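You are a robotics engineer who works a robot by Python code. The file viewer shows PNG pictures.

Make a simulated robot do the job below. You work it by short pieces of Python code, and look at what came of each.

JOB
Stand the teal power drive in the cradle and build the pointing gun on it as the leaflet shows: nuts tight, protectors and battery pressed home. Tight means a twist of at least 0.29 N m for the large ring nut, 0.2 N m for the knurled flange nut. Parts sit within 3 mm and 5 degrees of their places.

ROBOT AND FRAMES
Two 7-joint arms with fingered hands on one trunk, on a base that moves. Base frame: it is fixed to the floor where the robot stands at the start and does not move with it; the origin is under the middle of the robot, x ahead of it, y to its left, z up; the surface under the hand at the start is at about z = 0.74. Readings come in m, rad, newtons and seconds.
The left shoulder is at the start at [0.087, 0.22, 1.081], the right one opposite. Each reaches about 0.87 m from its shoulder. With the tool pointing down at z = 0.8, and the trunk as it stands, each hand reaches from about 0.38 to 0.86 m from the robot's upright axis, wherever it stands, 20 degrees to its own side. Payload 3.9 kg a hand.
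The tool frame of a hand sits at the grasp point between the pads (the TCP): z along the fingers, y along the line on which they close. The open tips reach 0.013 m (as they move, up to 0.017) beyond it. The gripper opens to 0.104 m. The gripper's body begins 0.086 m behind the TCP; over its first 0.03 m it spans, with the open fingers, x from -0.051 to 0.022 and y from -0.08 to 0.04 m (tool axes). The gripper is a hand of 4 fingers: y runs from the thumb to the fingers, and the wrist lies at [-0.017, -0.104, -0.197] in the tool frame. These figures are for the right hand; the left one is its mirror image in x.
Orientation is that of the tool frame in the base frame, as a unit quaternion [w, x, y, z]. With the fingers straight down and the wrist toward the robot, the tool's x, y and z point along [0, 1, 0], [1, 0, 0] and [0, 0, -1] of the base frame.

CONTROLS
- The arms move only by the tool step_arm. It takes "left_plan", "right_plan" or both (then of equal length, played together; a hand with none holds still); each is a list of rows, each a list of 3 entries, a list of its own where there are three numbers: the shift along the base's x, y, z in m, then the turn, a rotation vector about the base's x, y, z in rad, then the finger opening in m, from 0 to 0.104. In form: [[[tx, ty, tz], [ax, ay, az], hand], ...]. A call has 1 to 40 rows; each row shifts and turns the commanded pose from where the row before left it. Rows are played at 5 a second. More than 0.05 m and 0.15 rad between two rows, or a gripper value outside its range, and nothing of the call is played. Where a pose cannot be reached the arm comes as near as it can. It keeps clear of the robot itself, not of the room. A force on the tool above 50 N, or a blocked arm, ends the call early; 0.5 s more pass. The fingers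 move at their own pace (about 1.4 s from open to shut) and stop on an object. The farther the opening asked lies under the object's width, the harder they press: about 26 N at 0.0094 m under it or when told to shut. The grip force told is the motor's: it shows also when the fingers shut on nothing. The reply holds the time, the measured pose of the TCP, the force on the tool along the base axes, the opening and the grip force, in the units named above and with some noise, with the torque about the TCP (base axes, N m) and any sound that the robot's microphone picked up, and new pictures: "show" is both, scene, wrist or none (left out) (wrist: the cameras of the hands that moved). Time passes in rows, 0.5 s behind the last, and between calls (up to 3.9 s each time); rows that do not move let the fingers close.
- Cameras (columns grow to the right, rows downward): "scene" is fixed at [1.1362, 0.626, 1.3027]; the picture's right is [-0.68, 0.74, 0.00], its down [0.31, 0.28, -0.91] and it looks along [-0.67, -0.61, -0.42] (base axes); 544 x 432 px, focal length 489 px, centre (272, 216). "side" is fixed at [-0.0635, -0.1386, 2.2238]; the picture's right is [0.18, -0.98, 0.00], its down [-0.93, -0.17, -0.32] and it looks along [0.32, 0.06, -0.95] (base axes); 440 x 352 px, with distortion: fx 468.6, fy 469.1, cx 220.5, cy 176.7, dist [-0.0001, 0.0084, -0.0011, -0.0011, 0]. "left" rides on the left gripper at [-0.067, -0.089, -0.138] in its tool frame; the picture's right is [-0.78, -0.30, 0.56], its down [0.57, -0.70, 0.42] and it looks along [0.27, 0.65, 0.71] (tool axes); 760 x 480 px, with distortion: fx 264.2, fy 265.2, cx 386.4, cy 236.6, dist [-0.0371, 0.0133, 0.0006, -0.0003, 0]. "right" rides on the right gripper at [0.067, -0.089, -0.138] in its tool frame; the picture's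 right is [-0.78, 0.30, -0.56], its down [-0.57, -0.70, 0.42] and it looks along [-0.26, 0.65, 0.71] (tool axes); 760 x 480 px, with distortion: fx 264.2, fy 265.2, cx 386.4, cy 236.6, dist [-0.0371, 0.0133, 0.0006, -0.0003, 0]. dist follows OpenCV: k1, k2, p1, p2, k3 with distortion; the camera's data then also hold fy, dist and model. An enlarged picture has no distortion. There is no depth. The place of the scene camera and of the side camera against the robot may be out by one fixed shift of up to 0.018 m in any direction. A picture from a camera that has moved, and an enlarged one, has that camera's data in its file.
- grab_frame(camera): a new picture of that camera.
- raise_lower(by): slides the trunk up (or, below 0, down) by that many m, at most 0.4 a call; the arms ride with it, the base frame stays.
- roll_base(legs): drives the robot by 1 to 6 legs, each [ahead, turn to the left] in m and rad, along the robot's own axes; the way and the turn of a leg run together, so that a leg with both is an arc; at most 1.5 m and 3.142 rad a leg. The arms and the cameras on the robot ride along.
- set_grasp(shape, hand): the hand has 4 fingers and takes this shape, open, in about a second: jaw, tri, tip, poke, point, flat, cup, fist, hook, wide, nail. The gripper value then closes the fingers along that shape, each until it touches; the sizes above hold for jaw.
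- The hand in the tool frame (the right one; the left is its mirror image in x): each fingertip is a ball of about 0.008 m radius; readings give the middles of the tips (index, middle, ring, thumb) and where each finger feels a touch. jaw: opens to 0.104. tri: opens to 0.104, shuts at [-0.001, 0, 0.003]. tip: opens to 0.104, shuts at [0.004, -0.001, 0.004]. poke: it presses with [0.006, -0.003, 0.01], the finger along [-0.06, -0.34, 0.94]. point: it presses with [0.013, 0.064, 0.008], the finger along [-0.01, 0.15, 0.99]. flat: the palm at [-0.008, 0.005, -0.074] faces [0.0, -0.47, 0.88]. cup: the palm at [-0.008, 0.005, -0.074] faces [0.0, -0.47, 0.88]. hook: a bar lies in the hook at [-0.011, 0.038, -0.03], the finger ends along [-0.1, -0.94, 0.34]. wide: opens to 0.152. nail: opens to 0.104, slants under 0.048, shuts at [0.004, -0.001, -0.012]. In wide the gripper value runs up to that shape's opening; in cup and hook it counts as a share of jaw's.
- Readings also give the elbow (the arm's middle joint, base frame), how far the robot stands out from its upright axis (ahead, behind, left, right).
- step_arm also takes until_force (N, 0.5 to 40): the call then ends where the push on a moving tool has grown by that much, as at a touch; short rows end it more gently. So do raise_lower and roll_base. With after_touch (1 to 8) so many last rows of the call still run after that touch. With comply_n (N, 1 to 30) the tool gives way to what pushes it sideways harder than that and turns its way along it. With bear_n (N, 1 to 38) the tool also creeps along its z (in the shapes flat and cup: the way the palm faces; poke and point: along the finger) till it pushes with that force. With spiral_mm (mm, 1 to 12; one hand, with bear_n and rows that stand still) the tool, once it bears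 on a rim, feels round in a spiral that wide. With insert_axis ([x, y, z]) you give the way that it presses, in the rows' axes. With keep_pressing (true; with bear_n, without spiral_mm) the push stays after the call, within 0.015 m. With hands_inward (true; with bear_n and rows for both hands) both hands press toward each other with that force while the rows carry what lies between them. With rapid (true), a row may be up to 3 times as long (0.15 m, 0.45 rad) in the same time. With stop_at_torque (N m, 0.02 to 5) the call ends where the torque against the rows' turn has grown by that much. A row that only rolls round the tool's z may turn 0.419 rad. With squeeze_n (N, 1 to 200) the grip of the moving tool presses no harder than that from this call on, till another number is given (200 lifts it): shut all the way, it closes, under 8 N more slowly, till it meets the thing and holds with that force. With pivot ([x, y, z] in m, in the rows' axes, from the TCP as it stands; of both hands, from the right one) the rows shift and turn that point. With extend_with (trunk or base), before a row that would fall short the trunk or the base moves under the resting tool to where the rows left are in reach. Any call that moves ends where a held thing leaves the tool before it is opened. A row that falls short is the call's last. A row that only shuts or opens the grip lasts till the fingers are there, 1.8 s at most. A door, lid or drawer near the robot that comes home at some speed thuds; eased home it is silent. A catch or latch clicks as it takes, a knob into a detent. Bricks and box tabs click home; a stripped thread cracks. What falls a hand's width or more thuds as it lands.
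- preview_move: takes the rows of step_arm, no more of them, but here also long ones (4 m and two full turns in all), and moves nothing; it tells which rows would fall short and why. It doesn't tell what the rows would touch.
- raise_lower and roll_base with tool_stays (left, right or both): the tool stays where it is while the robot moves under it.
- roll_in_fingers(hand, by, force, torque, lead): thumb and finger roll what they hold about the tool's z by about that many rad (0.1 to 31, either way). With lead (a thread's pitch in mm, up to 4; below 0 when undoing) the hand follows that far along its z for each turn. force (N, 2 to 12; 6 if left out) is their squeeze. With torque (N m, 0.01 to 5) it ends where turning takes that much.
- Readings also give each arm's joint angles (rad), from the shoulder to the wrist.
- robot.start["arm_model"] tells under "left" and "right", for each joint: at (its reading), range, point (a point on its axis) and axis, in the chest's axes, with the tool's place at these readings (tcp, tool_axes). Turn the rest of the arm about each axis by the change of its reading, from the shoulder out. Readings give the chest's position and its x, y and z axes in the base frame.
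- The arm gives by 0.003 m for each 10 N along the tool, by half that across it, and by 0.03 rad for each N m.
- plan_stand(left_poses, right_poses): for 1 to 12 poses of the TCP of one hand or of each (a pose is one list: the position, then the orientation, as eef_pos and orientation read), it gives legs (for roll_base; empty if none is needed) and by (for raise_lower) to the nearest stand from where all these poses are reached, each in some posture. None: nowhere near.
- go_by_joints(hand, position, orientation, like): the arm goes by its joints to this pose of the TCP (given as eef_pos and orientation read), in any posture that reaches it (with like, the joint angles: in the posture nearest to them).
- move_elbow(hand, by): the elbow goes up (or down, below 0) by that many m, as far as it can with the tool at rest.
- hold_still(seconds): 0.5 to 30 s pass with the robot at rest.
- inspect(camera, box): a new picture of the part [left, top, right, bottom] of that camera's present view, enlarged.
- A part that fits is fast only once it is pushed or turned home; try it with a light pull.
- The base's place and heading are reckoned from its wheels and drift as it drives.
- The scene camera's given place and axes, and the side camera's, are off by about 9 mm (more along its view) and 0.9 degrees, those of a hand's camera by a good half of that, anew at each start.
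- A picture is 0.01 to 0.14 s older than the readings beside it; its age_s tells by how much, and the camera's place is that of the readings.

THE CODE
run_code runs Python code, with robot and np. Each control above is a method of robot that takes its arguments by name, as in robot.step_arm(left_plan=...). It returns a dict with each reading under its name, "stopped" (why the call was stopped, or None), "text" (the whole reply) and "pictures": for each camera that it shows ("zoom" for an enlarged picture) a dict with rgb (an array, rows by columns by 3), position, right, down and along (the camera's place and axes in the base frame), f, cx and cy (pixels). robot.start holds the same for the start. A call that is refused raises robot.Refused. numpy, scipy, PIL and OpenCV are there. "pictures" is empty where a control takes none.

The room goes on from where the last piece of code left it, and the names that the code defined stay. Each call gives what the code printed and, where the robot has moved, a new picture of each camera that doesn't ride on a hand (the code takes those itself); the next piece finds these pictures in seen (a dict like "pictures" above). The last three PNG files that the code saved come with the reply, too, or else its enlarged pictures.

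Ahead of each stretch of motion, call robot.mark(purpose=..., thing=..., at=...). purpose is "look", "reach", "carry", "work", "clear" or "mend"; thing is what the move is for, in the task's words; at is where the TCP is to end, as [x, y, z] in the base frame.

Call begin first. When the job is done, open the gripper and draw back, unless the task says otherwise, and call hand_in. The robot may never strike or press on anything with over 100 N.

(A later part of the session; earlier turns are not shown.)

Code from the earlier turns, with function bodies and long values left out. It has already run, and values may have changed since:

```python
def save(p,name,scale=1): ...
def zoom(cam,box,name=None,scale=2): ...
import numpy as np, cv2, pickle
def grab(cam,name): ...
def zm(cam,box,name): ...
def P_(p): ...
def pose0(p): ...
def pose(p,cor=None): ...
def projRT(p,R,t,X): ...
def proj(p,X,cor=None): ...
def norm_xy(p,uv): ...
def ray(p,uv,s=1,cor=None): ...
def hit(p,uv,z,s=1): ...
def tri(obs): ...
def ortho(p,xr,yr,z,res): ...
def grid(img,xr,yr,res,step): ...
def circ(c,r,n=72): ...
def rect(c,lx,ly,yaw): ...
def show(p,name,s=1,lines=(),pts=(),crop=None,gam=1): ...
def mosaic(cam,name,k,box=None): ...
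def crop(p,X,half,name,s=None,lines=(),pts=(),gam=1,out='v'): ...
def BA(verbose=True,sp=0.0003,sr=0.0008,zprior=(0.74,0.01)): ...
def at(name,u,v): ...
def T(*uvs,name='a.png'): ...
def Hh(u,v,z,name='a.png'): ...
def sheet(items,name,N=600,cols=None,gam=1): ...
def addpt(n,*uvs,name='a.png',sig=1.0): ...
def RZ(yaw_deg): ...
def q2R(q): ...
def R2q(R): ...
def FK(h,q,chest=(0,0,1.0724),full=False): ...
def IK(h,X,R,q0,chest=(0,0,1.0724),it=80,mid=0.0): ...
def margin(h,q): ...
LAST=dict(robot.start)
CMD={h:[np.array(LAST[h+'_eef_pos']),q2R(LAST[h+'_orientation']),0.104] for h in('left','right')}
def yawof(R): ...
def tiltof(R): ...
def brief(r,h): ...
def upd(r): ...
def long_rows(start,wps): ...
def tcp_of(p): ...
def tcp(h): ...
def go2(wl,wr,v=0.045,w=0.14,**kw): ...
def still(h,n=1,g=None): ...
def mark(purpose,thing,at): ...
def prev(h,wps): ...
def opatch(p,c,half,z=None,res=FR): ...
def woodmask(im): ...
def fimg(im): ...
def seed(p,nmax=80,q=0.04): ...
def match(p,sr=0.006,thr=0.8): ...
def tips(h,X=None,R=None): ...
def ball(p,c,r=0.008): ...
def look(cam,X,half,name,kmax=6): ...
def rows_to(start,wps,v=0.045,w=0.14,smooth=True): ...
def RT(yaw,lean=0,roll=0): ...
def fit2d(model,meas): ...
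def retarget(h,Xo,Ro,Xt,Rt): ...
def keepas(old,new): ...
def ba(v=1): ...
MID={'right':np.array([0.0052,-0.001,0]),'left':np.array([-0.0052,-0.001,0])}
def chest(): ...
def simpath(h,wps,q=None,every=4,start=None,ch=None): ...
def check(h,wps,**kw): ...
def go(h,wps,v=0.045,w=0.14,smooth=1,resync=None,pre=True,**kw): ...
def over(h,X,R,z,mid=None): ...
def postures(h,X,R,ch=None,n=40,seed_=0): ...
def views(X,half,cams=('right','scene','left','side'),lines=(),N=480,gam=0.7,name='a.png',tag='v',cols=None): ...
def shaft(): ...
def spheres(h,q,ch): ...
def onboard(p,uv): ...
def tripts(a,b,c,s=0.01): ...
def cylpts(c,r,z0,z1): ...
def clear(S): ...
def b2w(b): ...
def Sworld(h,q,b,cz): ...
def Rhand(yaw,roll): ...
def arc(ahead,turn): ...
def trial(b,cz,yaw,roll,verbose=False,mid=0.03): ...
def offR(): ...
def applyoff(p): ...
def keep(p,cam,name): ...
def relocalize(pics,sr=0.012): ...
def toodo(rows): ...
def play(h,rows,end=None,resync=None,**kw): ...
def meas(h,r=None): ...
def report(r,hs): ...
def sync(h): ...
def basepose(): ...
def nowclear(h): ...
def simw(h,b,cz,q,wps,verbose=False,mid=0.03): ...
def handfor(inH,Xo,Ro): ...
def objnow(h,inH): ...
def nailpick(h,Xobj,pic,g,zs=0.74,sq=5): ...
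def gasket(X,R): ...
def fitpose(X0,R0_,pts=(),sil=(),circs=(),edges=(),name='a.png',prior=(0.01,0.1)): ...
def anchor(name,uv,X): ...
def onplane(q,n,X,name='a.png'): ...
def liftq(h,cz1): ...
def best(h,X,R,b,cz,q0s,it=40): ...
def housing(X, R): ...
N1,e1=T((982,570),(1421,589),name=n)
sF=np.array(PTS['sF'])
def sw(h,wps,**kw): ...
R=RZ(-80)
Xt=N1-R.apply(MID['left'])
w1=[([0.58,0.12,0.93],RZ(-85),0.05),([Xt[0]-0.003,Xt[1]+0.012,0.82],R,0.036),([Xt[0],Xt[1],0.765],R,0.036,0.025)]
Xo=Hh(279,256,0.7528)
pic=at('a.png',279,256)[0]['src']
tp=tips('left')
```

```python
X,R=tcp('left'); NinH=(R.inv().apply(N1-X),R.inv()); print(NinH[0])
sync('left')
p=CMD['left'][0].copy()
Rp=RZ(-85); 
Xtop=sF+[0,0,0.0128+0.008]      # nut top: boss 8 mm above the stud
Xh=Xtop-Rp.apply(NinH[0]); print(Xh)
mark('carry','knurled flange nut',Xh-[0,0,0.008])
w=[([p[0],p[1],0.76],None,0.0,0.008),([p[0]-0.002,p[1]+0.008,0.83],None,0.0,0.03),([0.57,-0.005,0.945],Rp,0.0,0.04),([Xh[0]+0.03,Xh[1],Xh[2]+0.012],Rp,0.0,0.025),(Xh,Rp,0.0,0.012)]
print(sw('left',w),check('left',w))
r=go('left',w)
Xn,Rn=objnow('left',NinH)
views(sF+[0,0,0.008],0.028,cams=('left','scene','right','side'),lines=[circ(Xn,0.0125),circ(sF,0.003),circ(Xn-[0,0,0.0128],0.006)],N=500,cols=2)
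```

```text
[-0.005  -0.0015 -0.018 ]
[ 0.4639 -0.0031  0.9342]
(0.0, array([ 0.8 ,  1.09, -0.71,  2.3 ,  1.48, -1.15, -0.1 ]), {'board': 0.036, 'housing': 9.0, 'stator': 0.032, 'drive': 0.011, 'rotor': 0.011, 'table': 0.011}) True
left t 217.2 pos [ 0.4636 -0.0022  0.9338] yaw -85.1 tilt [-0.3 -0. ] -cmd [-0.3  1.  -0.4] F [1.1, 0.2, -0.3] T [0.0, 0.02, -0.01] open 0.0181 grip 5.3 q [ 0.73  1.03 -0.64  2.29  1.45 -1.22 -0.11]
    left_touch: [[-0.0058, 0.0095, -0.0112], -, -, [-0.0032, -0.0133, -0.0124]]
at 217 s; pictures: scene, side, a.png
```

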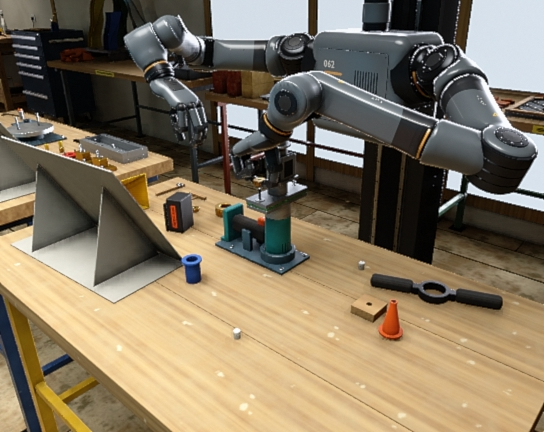

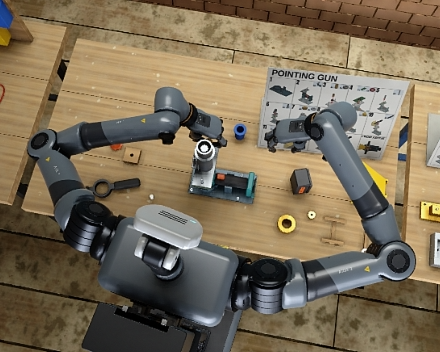

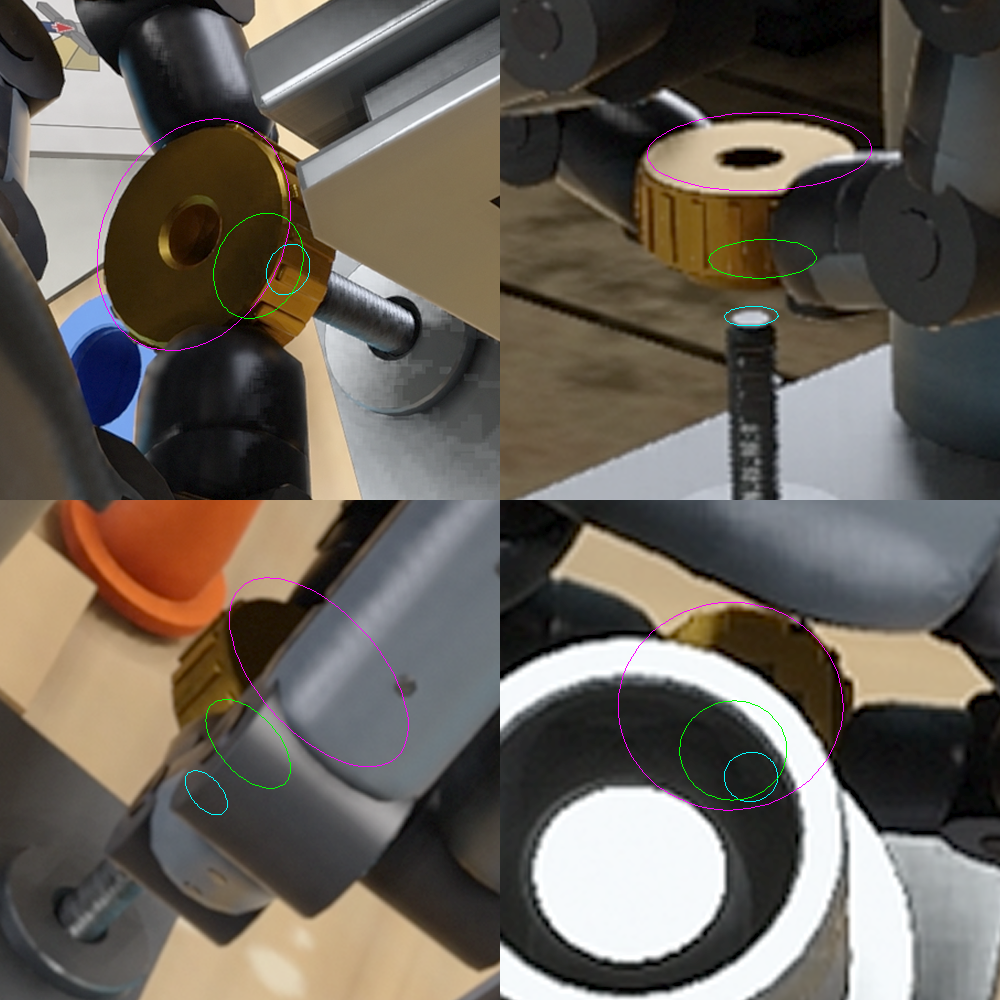

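```python
p=CMD['left'][0].copy()
r=go('left',[([p[0],p[1],p[2]-0.013],None,0.0,0.0025)],smooth=0,until_force=2.5,pre=False)
Xn,Rn=objnow('left',NinH); print(Xn)
views(sF+[0,0,0.003],0.028,cams=('left','scene'),lines=[circ(Xn,0.0125),circ(sF,0.003),circ(Xn-[0,0,0.0128],0.006)],N=500,cols=2)
print(T((190,231),(750,200)))
```

```text
left t 218.9 pos [ 0.464  -0.0026  0.9195] yaw -85.1 tilt [-0.3 -0.1] -cmd [ 0.1  0.5 -1.8] F [0.4, -1.9, 0.3] T [-0.01, 0.01, 0.03] open 0.0181 grip 5.1 q [ 0.71  1.02 -0.66  2.29  1.42 -1.2  -0.12]
    left_touch: [[-0.0063, 0.0093, -0.0111], -, -, [-0.0033, -0.013, -0.0125]]
[ 0.4589 -0.0005  0.9377]
(array([ 0.4603, -0.0016,  0.9419]), array([1.3, 1.3]))
at 219 s; pictures: scene, side, a.png
```

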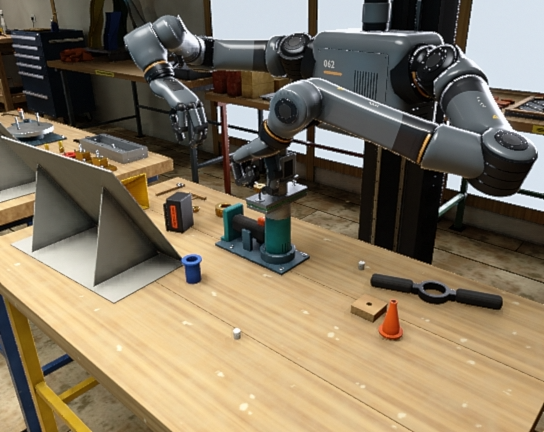

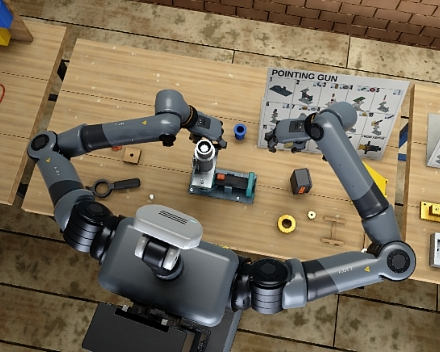

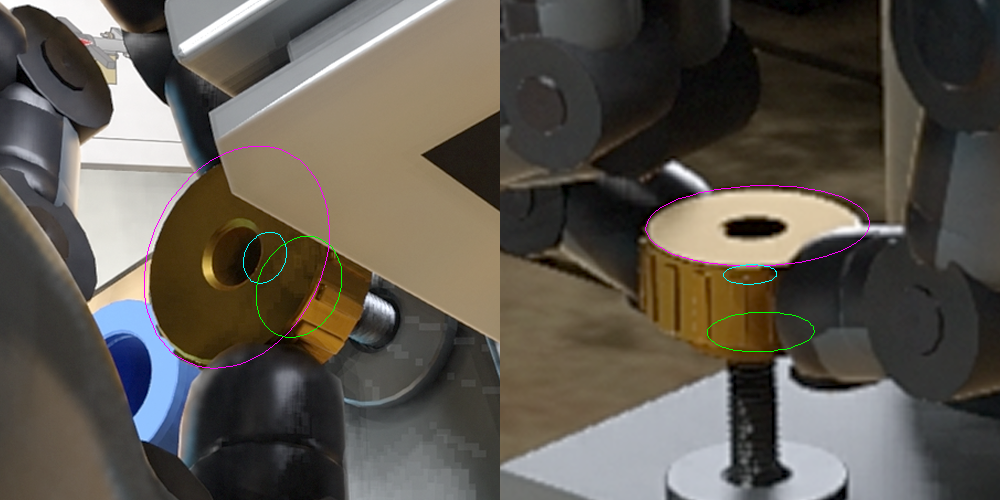

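```python
p=CMD['left'][0].copy()
r=go('left',[([p[0],p[1]-0.0004,p[2]-0.016],None,0.0,0.0025)],smooth=0,until_force=2.5,pre=False)
Xn,Rn=objnow('left',NinH); print(Xn)
views(Xn+[0,0,-0.008],0.028,cams=('left','scene'),lines=[circ(Xn,0.0125),circ(sF,0.003),circ(Xn-[0,0,0.0128],0.0125)],N=500,cols=2)
```

```text
left t 221.0 pos [ 0.4635 -0.0036  0.908 ] yaw -85.0 tilt [-0.2  0. ] -cmd [-0.3 -0.   2.8] F [1.5, -1.6, 1.9] T [-0.01, -0.02, 0.02] open 0.0177 grip 5.0 q [ 0.69  1.02 -0.68  2.28  1.39 -1.19 -0.13]
    left_touch: [[-0.0065, 0.0093, -0.012], -, -, [-0.0042, -0.013, -0.013]] | stopped in row 7 (left hand): the force on the tool changed by as much as was asked
[ 0.4582 -0.0022  0.9259]
at 221 s; pictures: scene, side, a.png
```

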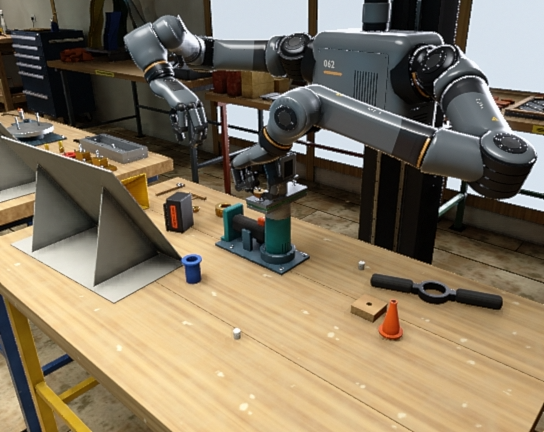

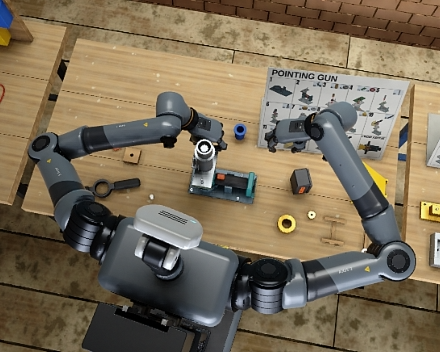

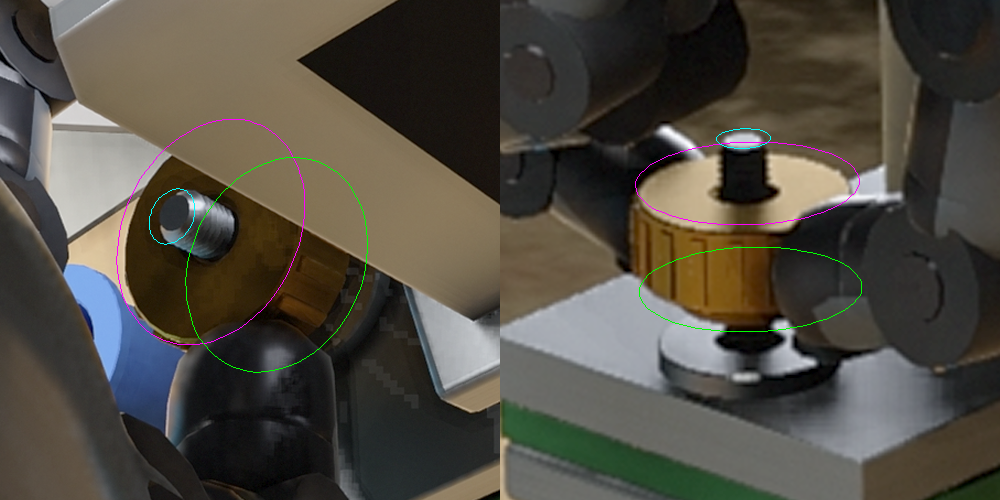

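```python
mark('work','knurled flange nut',tcp('left')[0]-[0,0,0.007])
r=robot.roll_in_fingers(hand='left',by=6.3,force=6,torque=0.1,lead=2); upd(r); print(r['text'])
X0=np.array([sF[0],sF[1],0.925])
views(X0+[0,0,-0.008],0.028,cams=('left','scene'),lines=[circ(X0,0.0125),circ(sF,0.003)],N=500,cols=2)
```

```text
clock: 236.4
left_eef_pos: [0.4607, -0.0022, 0.9074]
left_orientation: [0.002, 0.922, -0.386, -0.003]
left_contact_force: [2.1, -1.6, -0.1]
left_mean force: [0.99, -0.71, -0.45]
left_wrist_torque: [0.04, 0.11, 0.05]
left_opening: 0.0259
left_gripper_force: 0.1
left_shape: nail
left_fingertips: [[-0.0088, 0.02, -0.0109], [0.0109, -0.003, -0.0538], [0.0296, -0.0065, -0.0614], [-0.0005, -0.0213, -0.0137]]
left_touch: [[-0.0213, 0.044, -0.0447], -, -, -]
left_joint angles: [0.885, 0.82, -0.703, 1.941, 1.854, -1.588, -1.028]
left_elbow: [0.3608, 0.3494, 1.0341]
right_eef_pos: [0.4597, -0.2203, 0.9966]
right_orientation: [0.0, 0.001, 1.0, -0.001]
right_contact_force: [0.7, -0.6, -0.1]
right_mean force: [-0.03, 0.13, 0.01]
right_wrist_torque: [-0.03, 0.01, 0.01]
right_opening: 0.0378
right_gripper_force: 0.1
right_shape: tri
right_fingertips: [[0.0099, 0.0277, 0.0043], [-0.011, 0.0282, 0.0038], [-0.0301, -0.0067, -0.0543], [0.0011, -0.0289, 0.0033]]
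right_joint angles: [0.958, 1.333, -0.644, 2.018, 2.126, -1.365, -0.819]
right_elbow: [0.1714, -0.4942, 1.1356]
trunk travel left (down, up): [-0.582, 0.358]
robot x, y, heading: [0.0031, 0.0073, -0.143]
stands out: [0.584, 0.236, 0.461, 0.544]
chest position: [0.0057, 0.0087, 1.1285]
chest axes: [[0.9898, -0.1423, -0.0006], [0.1423, 0.9898, 0.0002], [0.0005, -0.0003, 1.0]]
fingers rolled: 1.449
strokes: 2
stopped: the twist at the wrist rose to the torque asked for
at 236 s; pictures: scene, side, a.png
```

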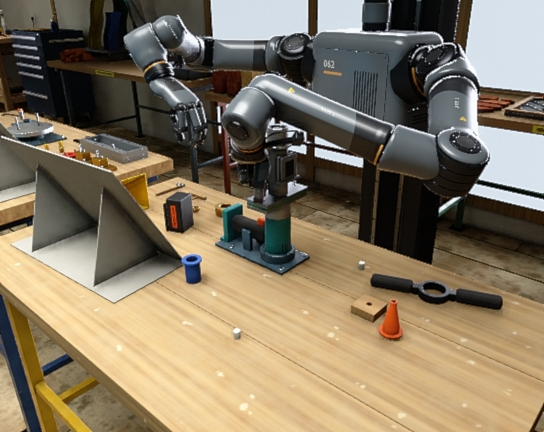

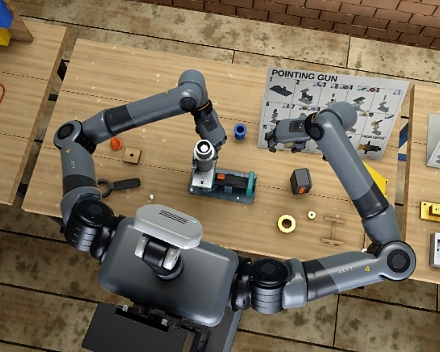

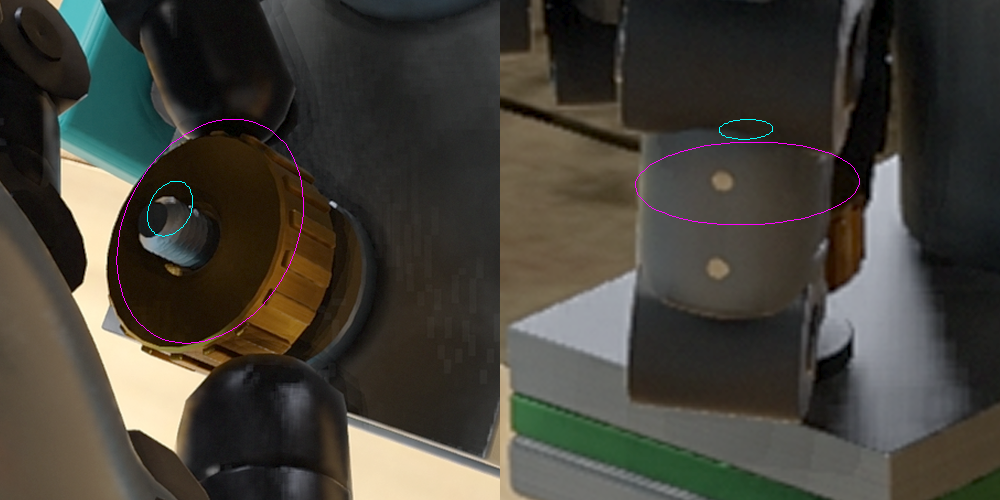

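```python
sync('left'); print(yawof(tcp('left')[1]))
views(X0+[0,0,-0.005],0.022,cams=('left','right','side'),lines=[],N=640,cols=3)
```

```text
-135.3708190153289
at 236 s; pictures: a.png
```

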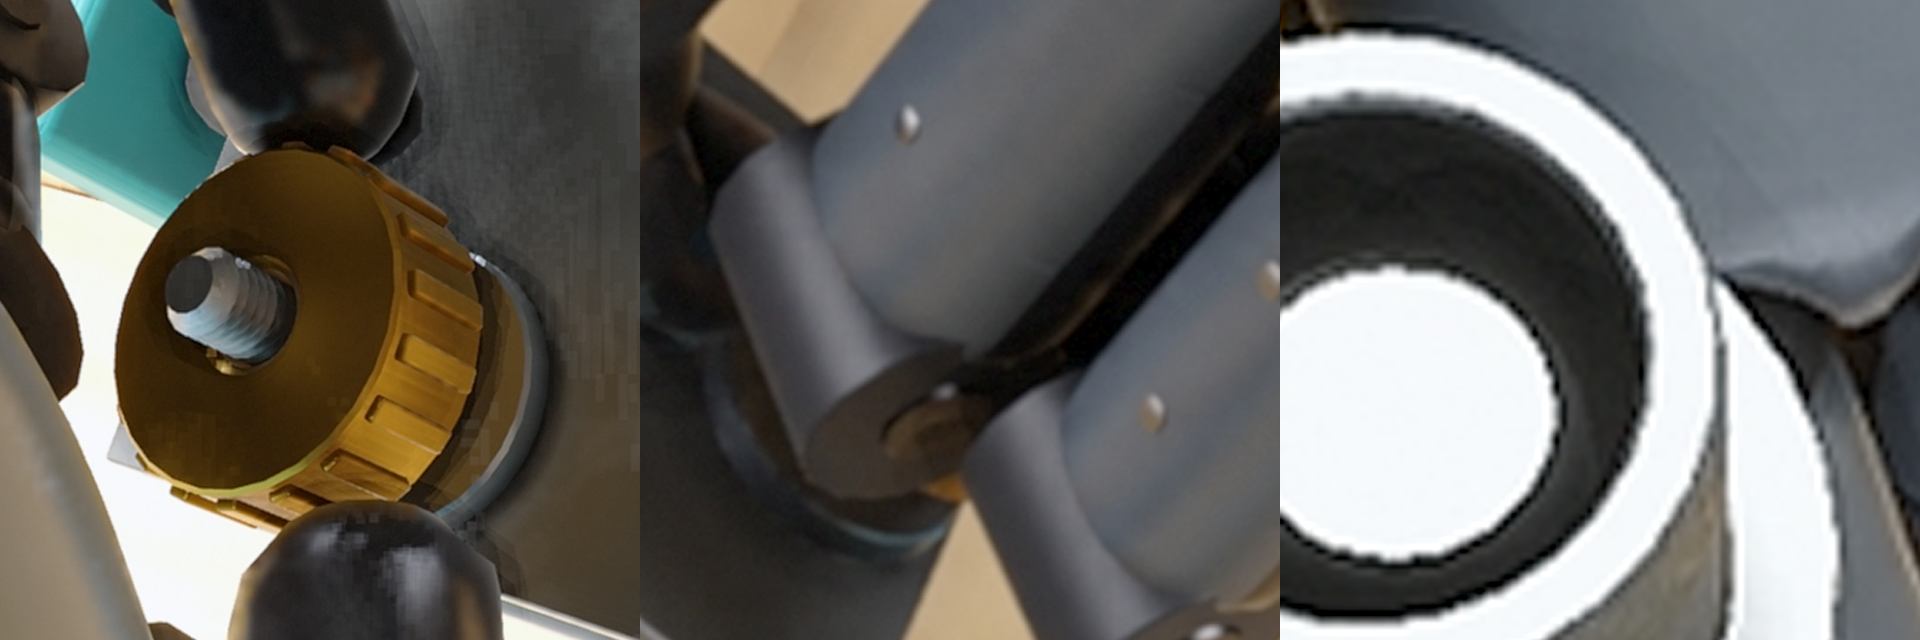

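```python
def zon(uv,xy,name='a.png'):
    A=Hh(*uv,0.9,name); B=Hh(*uv,1.0,name); d=(B-A); t=((np.array(xy)[:2]-A[:2])@d[:2])/(d[:2]@d[:2]); P=A+t*d; return P[2],np.linalg.norm(P[:2]-np.array(xy)[:2])
S=Hh(190,284,0.9314); print(S)
print(zon((254,316),S))
# rim fit
rim=[(116,360),(135,262),(200,185),(290,150),(365,185),(392,280),(370,385),(305,462),(220,492),(150,465)]
from scipy.optimize import least_squares
def fitcirc(uvs,c0,r0,fix=None,name='a.png'):
    def res(v):
        c=v[:3].copy(); r=v[3]
        if fix and 'xy' in fix: c[:2]=fix['xy'][:2]
        if fix and 'z' in fix: c[2]=fix['z']
        if fix and 'r' in fix: r=fix['r']
        return [np.linalg.norm(Hh(*q,c[2],name)[:2]-c[:2])-r for q in uvs]+list(1e-3*(v-np.r_[c0,r0]))
    s=least_squares(res,np.r_[c0,r0],x_scale=1e-3); return s.x,np.abs(s.fun[:len(uvs)]).max()
print(fitcirc(rim,[S[0],S[1],0.925],0.012,{'xy':S}))
print(fitcirc([(485,262),(525,310),(535,360),(520,440),(480,490)],[S[0],S[1],0.905],0.0105,{'xy':S,'r':0.0105}))
```

```text
[ 0.4603 -0.0038  0.9314]
(np.float64(0.9244933596330653), np.float64(1.1641337229116926e-06))
(array([ 0.4603, -0.0038,  0.9249,  0.0119]), np.float64(0.00032134768036246736))
(array([ 0.4603, -0.0038,  0.9054,  0.0105]), np.float64(0.0006053745912983719))
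at 236 s; pictures: none, as the robot has not moved
```

```python
print(fitcirc([(472,270),(481,300),(475,375),(447,440),(405,495)],[S[0],S[1],0.913],0.0125,{'xy':S,'r':0.0125}))
X,R=tcp_of('vleft'); print(X,yawof(R),R.inv().apply(S-X))
b,cz=basepose()
for yw in range(-20,-140,-10):
    R=RZ(yw); Xp=sF-R.apply([-0.005,-0.0015,0]); Xp[2]=0.904
    q,e=IK('left',b2w(b)[0].inv().apply(Xp-b2w(b)[1]),b2w(b)[0].inv()*R,np.array(LAST['left_joint angles']),np.array([0,0,cz]),it=200,mid=0.03)
    print(yw,q.round(2),round(e,4),{k:round(float(v),3) for k,v in clear(Sworld('left',q,b,cz)).items()})
print(robot.start['arm_model']['left'] if False else '')
```

```text
(array([ 0.4603, -0.0038,  0.9154,  0.0125]), np.float64(0.00018079456727964661))
[ 0.4621 -0.0033  0.9088] -135.3708190153289 [-0.0009  0.0018 -0.0226]
-20 [ 0.67  0.9  -0.93  2.47  0.51 -1.6   1.2 ] 0.0 {'board': 0.174, 'housing': 14.557, 'stator': 0.151, 'drive': -0.01, 'rotor': -0.027, 'table': 0.174}
-30 [ 0.65  0.97 -0.89  2.47  0.59 -1.46  1.04] 0.0 {'board': 0.173, 'housing': 14.546, 'stator': 0.151, 'drive': -0.008, 'rotor': -0.017, 'table': 0.174}
-40 [ 0.65  1.02 -0.85  2.46  0.71 -1.33  0.86] 0.0 {'board': 0.174, 'housing': 14.537, 'stator': 0.152, 'drive': -0.003, 'rotor': -0.009, 'table': 0.174}
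-50 [ 0.65  1.06 -0.82  2.45  0.84 -1.23  0.66] 0.0 {'board': 0.176, 'housing': 14.529, 'stator': 0.153, 'drive': -0.002, 'rotor': -0.004, 'table': 0.174}
-60 [ 0.66  1.08 -0.78  2.41  1.   -1.15  0.44] 0.0 {'board': 0.177, 'housing': 14.523, 'stator': 0.151, 'drive': -0.005, 'rotor': -0.0, 'table': 0.174}
-70 [ 0.68  1.08 -0.76  2.37  1.16 -1.12  0.22] 0.0 {'board': 0.172, 'housing': 14.519, 'stator': 0.148, 'drive': -0.005, 'rotor': 0.003, 'table': 0.174}
-80 [ 0.7   1.06 -0.73  2.32  1.32 -1.13 -0.02] 0.0 {'board': 0.169, 'housing': 14.519, 'stator': 0.147, 'drive': -0.004, 'rotor': 0.006, 'table': 0.174}
-90 [ 0.73  1.03 -0.71  2.25  1.47 -1.17 -0.24] 0.0 {'board': 0.167, 'housing': 14.52, 'stator': 0.147, 'drive': -0.006, 'rotor': 0.008, 'table': 0.174}
-100 [ 0.76  0.99 -0.7   2.18  1.59 -1.24 -0.45] 0.0 {'board': 0.167, 'housing': 14.522, 'stator': 0.148, 'drive': -0.008, 'rotor': 0.01, 'table': 0.174}
-110 [ 0.79  0.95 -0.7   2.11  1.69 -1.33 -0.63] 0.0 {'board': 0.169, 'housing': 14.524, 'stator': 0.15, 'drive': -0.007, 'rotor': 0.012, 'table': 0.174}
-120 [ 0.84  0.9  -0.71  2.04  1.77 -1.42 -0.8 ] 0.0 {'board': 0.172, 'housing': 14.526, 'stator': 0.153, 'drive': -0.007, 'rotor': 0.008, 'table': 0.174}
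-130 [ 0.88  0.86 -0.73  1.97  1.83 -1.51 -0.96] 0.0 {'board': 0.177, 'housing': 14.527, 'stator': 0.157, 'drive': -0.01, 'rotor': 0.0, 'table': 0.174}
at 236 s; pictures: none, as the robot has not moved
```

```python
NO={'left':np.array([-0.0048,-0.0015,0]),'right':np.array([0.0048,-0.0015,0])}
def nutpose(h,S,yaw,z):
    R=RZ(yaw); X=np.array(S)-R.apply(NO[h]); X[2]=z; return X,R
mark('work','knurled flange nut',nutpose('left',sF,-68,0.907)[0])
w=[nutpose('left',sF+[0.0005,-0.0005,0],y,0.9072)+(0.031,) for y in (-127,-112,-97,-82,-68)]
r=go('left',w,smooth=0,pre=False)
views(X0+[0,0,-0.008],0.028,cams=('left','scene'),lines=[circ(X0,0.0125),circ(sF,0.003)],N=600,cols=2)
```

```text
left t 238.8 pos [ 0.4617 -0.0028  0.906 ] yaw -68.3 tilt [-0.  -0.3] -cmd [-2.6 -0.6 -1.2] F [1.4, 0.1, -0.7] T [0.04, 0.01, 0.01] open 0.0313 grip 0.0 q [ 0.63  1.03 -0.71  2.38  1.11 -1.18  0.24]
at 239 s; pictures: scene, side, a.png
```

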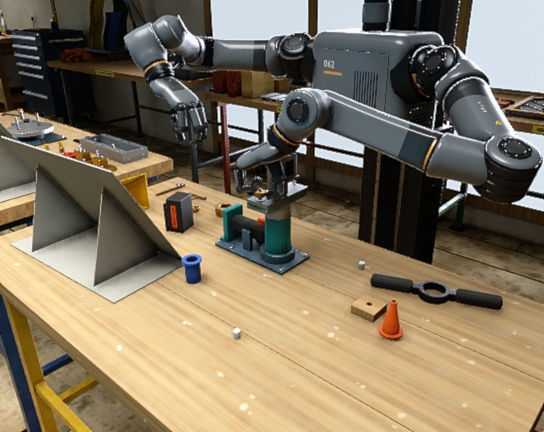

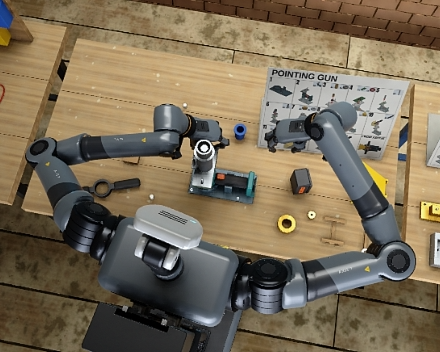

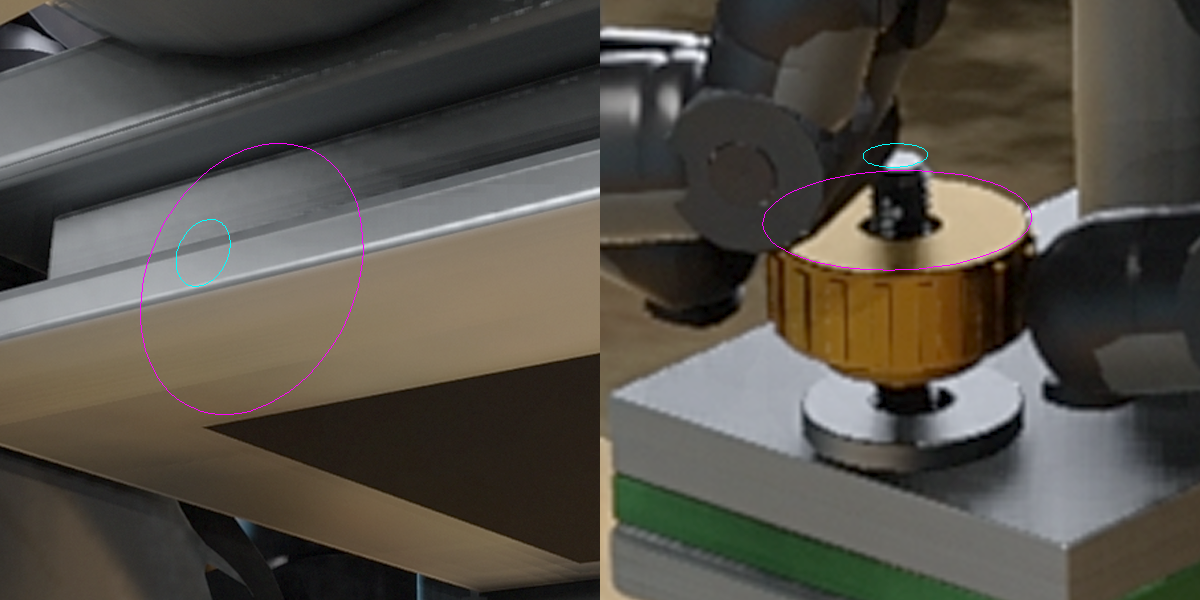

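```python
p=CMD['left'][0].copy()
r=go('left',[(p+[0.0015,0.0003,0.0005],None,0.026)],smooth=0,pre=False)
t0=r['clock']
r=robot.roll_in_fingers(hand='left',by=0.9,force=6,lead=1); upd(r); print(r['text'].split('right_eef_pos')[0], r['text'].split('chest axes')[1]); print(r['clock']-t0, yawof(tcp('left')[1]))
views(X0+[0,0,-0.008],0.028,cams=('left','scene'),lines=[circ(X0,0.0125),circ(sF,0.003)],N=600,cols=2)
```

```text
left t 239.5 pos [ 0.4633 -0.0013  0.9064] yaw -68.5 tilt [ 0.  -0.1] -cmd [-2.5  0.6 -1.3] F [0.5, 0.4, 0.2] T [0.0, -0.02, 0.01] open 0.0282 grip 4.2 q [ 0.63  1.03 -0.71  2.38  1.11 -1.18  0.23]
clock: 246.6
left_eef_pos: [0.4622, -0.0052, 0.9065]
left_orientation: [-0.001, 0.967, -0.256, 0.001]
left_contact_force: [0.2, 0.1, -1.0]
left_mean force: [-0.28, -0.23, -0.01]
left_wrist_torque: [-0.01, -0.03, 0.02]
left_opening: 0.0264
left_gripper_force: 0.1
left_shape: nail
left_fingertips: [[-0.0085, 0.0196, -0.0109], [0.0113, -0.004, -0.0457], [0.03, -0.0074, -0.0542], [0.0, -0.0219, -0.0121]]
left_joint angles: [0.803, 0.869, -0.661, 2.049, 1.735, -1.459, -0.78]
left_elbow: [0.343, 0.3661, 1.0225]
 : [[0.9898, -0.1422, -0.0002], [0.1422, 0.9898, 0.0001], [0.0002, -0.0001, 1.0]]
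fingers rolled: 0.908
strokes: 1
7.099999999999994 -119.71721816338598
at 247 s; pictures: scene, side, a.png
```

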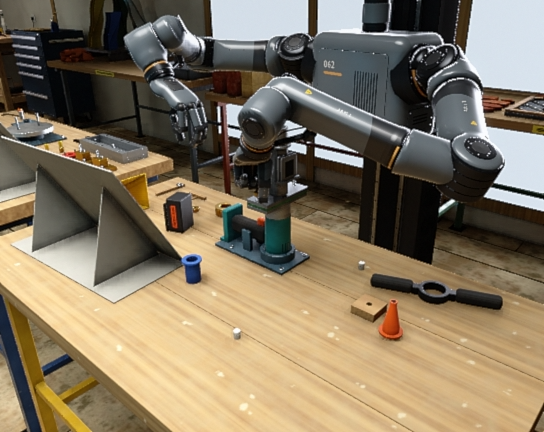

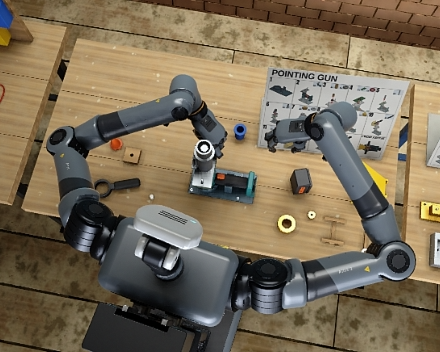

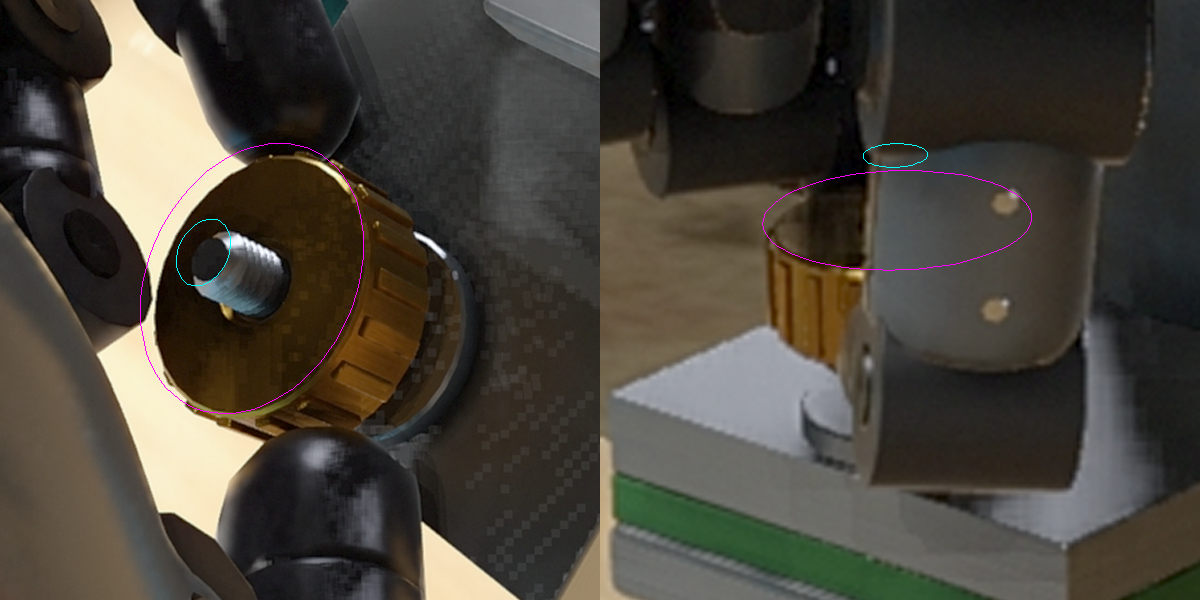

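```python
views(X0+[0,0,-0.003],0.017,cams=('left',),lines=[],N=900)
sync('left')
```

```text
at 247 s; pictures: a.png
```

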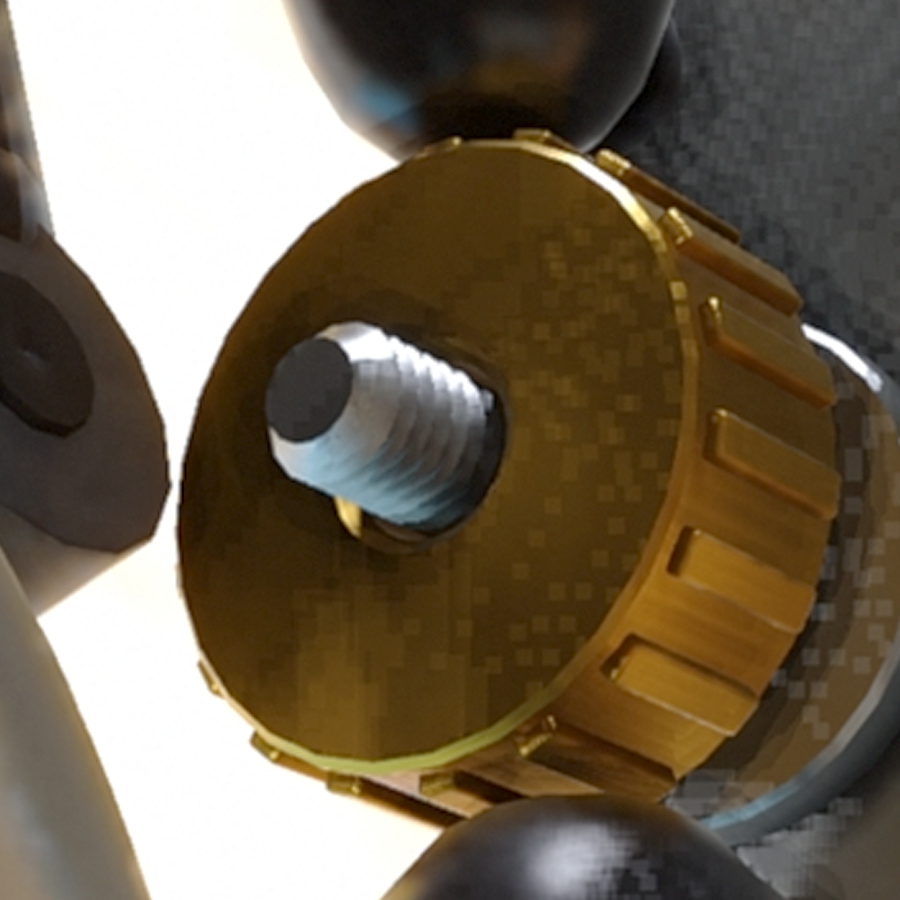

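```python
S=Hh(310,388,0.9314); print(S, zon((422,448),S))
print(fitcirc([(178,520),(195,400),(260,280),(380,178),(490,148),(600,185),(665,270),(685,400),(650,540),(560,670),(440,745),(340,760),(240,715),(190,620)],[S[0],S[1],0.925],0.012,{'xy':S}))
X,R=tcp_of('vleft'); print(X,yawof(R),R.inv().apply(S-X))
```

```text
[ 0.4588 -0.0011  0.9314] (np.float64(0.9245695509559513), np.float64(0.000170859980946184))
(array([ 0.4588, -0.0011,  0.9247,  0.0117]), np.float64(0.00027446244849745755))
[ 0.4616 -0.0028  0.9073] -119.71721816338598 [-0.0033 -0.0002 -0.0241]
at 247 s; pictures: none, as the robot has not moved
```

```python
def strokes(h,n,span,S,dz=0.0,first_back=None,shift=(0,0,0),gopen=0.027,sq=8,nb=3,nf=5,**kw):
    """n strokes: open+turn back (ccw), pinch, turn cw by span (deg); about the vertical through S"""
    X,R=tcp(h); piv=np.array(S)-(X+np.array(shift)); piv[2]=0
    rows=[]; z=[0,0,0]; a=np.radians(span)
    for i in range(n):
        b=np.radians(first_back) if (i==0 and first_back is not None) else a
        if i>0 or LAST[h+'_gripper_force']>2: rows.append([z,z,gopen])
        if i==0 and np.linalg.norm(shift)>0: rows.append([list(map(float,shift)),z,gopen])
        if b>0: rows+=[[z,[0,0,b/nb],gopen]]*nb
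        rows.append([[0,0,-dz] if dz else z,z,0.0] ) if False else None
        if dz: rows.append([[0,0,-dz],z,gopen-0.004])
        rows.append([z,z,0.0])
        rows+=[[z,[0,0,-a/nf],0.0]]*nf
    r=robot.step_arm(**{h+'_plan':rows},pivot=piv.tolist(),squeeze_n=sq,**kw); upd(r); sync(h); CMD[h][2]=0.0
    X,R=tcp(h); print('t',r['clock'],'stop',r['stopped'],'pos',X.round(4),'yaw',round(yawof(R),1),'S in tool',(R.inv().apply(np.array(S)-X)*1e3).round(1)[:2],'F',r[h+'_contact_force'],'T',r[h+'_wrist_torque'],'open',r[h+'_opening'],r[h+'_gripper_force'],len(rows))
    return r
X,R=tcp('left'); sh=R.apply([0.0017,0.0015,0]); sh[2]=0
mark('work','knurled flange nut',X-[0,0,0.006])
r=strokes('left',3,58,sF,first_back=56,shift=sh)
views(X0+[0,0,-0.003],0.017,cams=('left',),lines=[],N=900)
```

```text
t 257.3 stop None pos [ 0.4628 -0.004   0.9082] yaw -122.2 S in tool [-4.4  0.5] F [-1.8, 1.0, -0.7] T [-0.04, -0.02, 0.04] open 0.0174 7.9 30
at 257 s; pictures: scene, side, a.png
```

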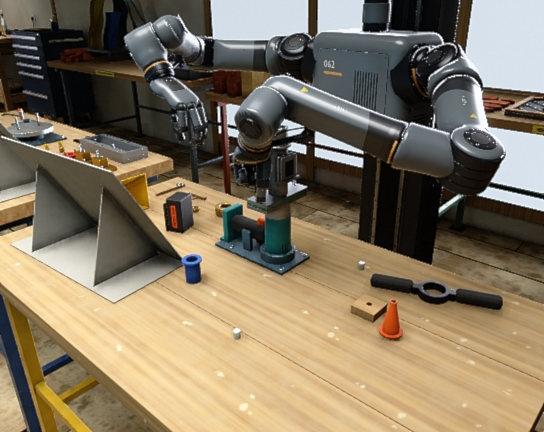

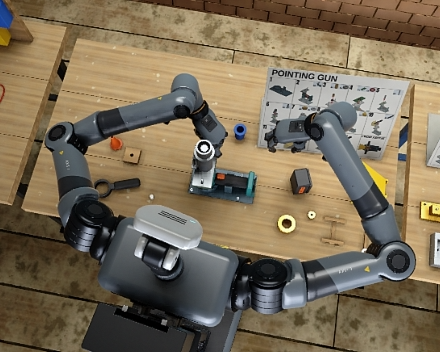

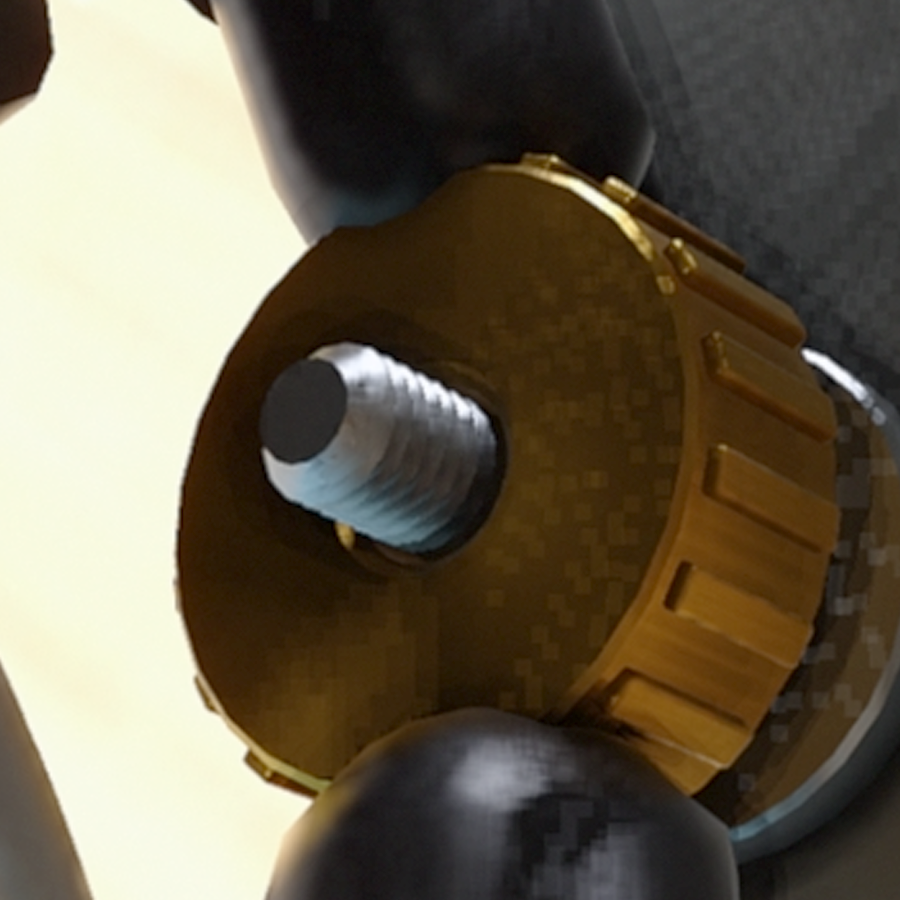

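```python
S=Hh(304,410,0.9314); print(S, zon((422,470),S))
print(fitcirc([(178,550),(192,440),(250,312),(300,255),(500,170),(590,205),(660,295),(685,420),(650,575),(560,705),(240,745),(188,640)],[S[0],S[1],0.925],0.012,{'xy':S}))
for uv in [(618,190),(680,255),(715,355),(718,468),(680,585),(622,697)]:
    P=Hh(*uv,0.9228); d=P-S; print(np.degrees(np.arctan2(d[1],d[0])).round(1),np.hypot(*d[:2]).round(4))
views(X0+[0,0,-0.008],0.02,cams=('scene','right'),lines=[],N=700)
```

```text
[ 0.4597 -0.0008  0.9314] (np.float64(0.9242489884240036), np.float64(7.813039899097065e-05))
(array([ 0.4597, -0.0008,  0.9243,  0.0118]), np.float64(0.0003803905877179173))
179.1 0.0125
159.1 0.0124
138.0 0.0122
117.7 0.0123
97.2 0.0121
76.8 0.0125
at 257 s; pictures: a.png
```

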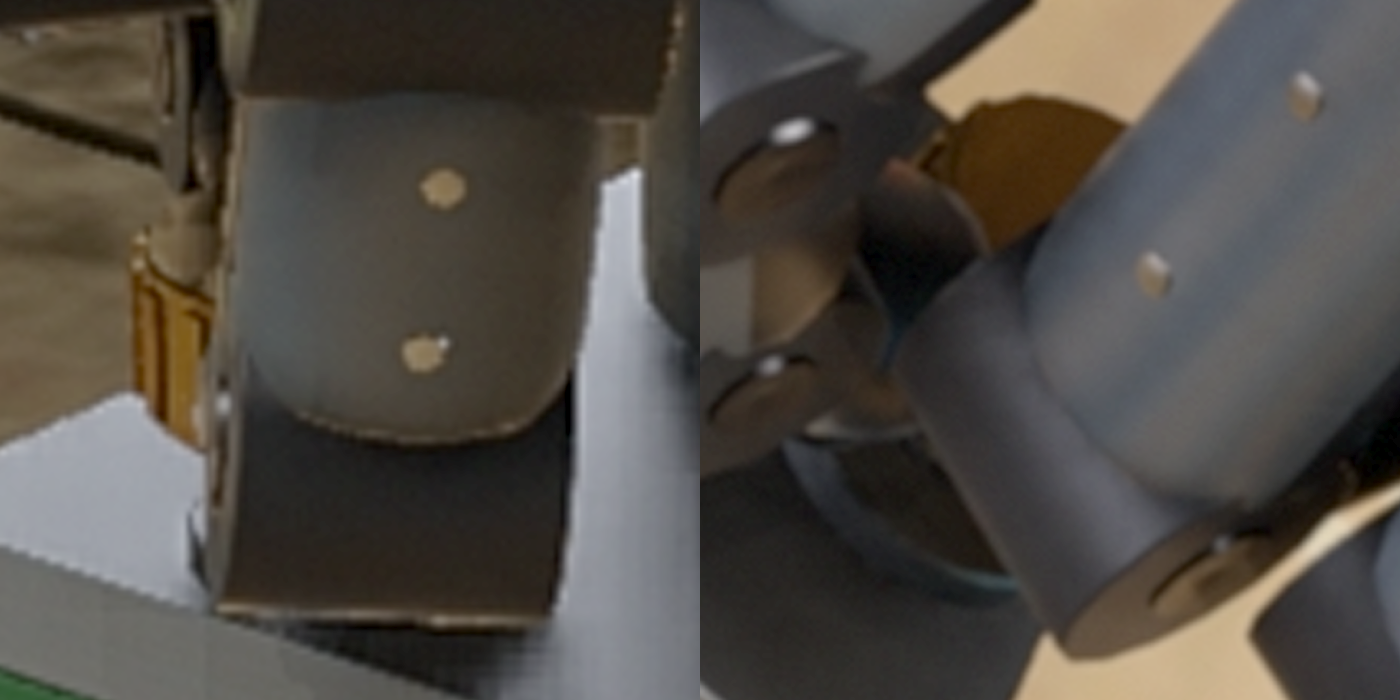

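```python
def strokes(h,n,ya,yb,S,z,gopen=0.027,sq=8,end_open=False,**kw):
    """n strokes about the vertical through S: open, back to yaw ya, pinch, clockwise to yaw yb; TCP height z"""
    X,R=tcp(h); y0=yawof(R)
    Xw,_=nutpose(h,S,y0,z); shift=Xw-X
    if np.linalg.norm(shift[:2])<0.001: shift[:2]=0
    shift=np.clip(shift*0.8,-0.003,0.003)
    piv=-R.apply(-NO[h]); piv[2]=0
    rows=[]; Z=[0,0,0]; a=np.radians(ya-yb)
    for i in range(n):
        b=np.radians((ya-y0+180)%360-180) if i==0 else a
        if i>0 or LAST[h+'_gripper_force']>2: rows.append([Z,Z,gopen])
        if i==0: rows.append([list(map(float,shift)),Z,gopen])
        if abs(b)>0.02:
            fr=[0.35,0.35,0.30] if b<1.19 else [0.26,0.28,0.26,0.2]
            rows+=[[Z,[0,0,b*f],gopen] for f in fr]
        rows.append([Z,Z,0.0])
        fr=[0.29,0.34,0.26,0.11] if a<1.22 else [0.22,0.26,0.25,0.19,0.08]
        rows+=[[Z,[0,0,-a*f],0.0] for f in fr]
    r=robot.step_arm(**{h+'_plan':rows},pivot=piv.tolist(),squeeze_n=sq,**kw); upd(r); sync(h); CMD[h][2]=0.0
    X,R=tcp(h); print('t',r['clock'],'stop',r['stopped'],'pos',X.round(4),'yaw',round(yawof(R),1),'S in tool',(R.inv().apply(np.array(S)-X)*1e3).round(1)[:2],'F',r[h+'_contact_force'],'T',r[h+'_wrist_torque'],'open',r[h+'_opening'],r[h+'_gripper_force'],len(rows))
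    return r
for k in range(3):
    r=strokes('left',4,-61,-125,sF,0.9068-0.0006*k)
    if r['stopped'] or np.linalg.norm(r['left_contact_force'])>6: break
views(X0+[0,0,-0.004],0.017,cams=('left',),lines=[],N=900)
```

```text
t 271.9 stop None pos [ 0.4624 -0.0051  0.9065] yaw -124.7 S in tool [-4.7 -0.4] F [-1.3, 4.3, -0.2] T [-0.03, 0.04, 0.0] open 0.0177 7.6 37
t 286.4 stop None pos [ 0.4612 -0.0058  0.9055] yaw -125.3 S in tool [-4.1 -1.7] F [0.2, 3.8, 0.1] T [-0.05, 0.02, -0.01] open 0.0178 8.5 37
t 300.7 stop None pos [ 0.4627 -0.0061  0.9051] yaw -124.4 S in tool [-5.4 -1.1] F [0.8, 4.3, 0.3] T [-0.08, 0.0, -0.01] open 0.0181 8.2 37
at 301 s; pictures: scene, side, a.png
```

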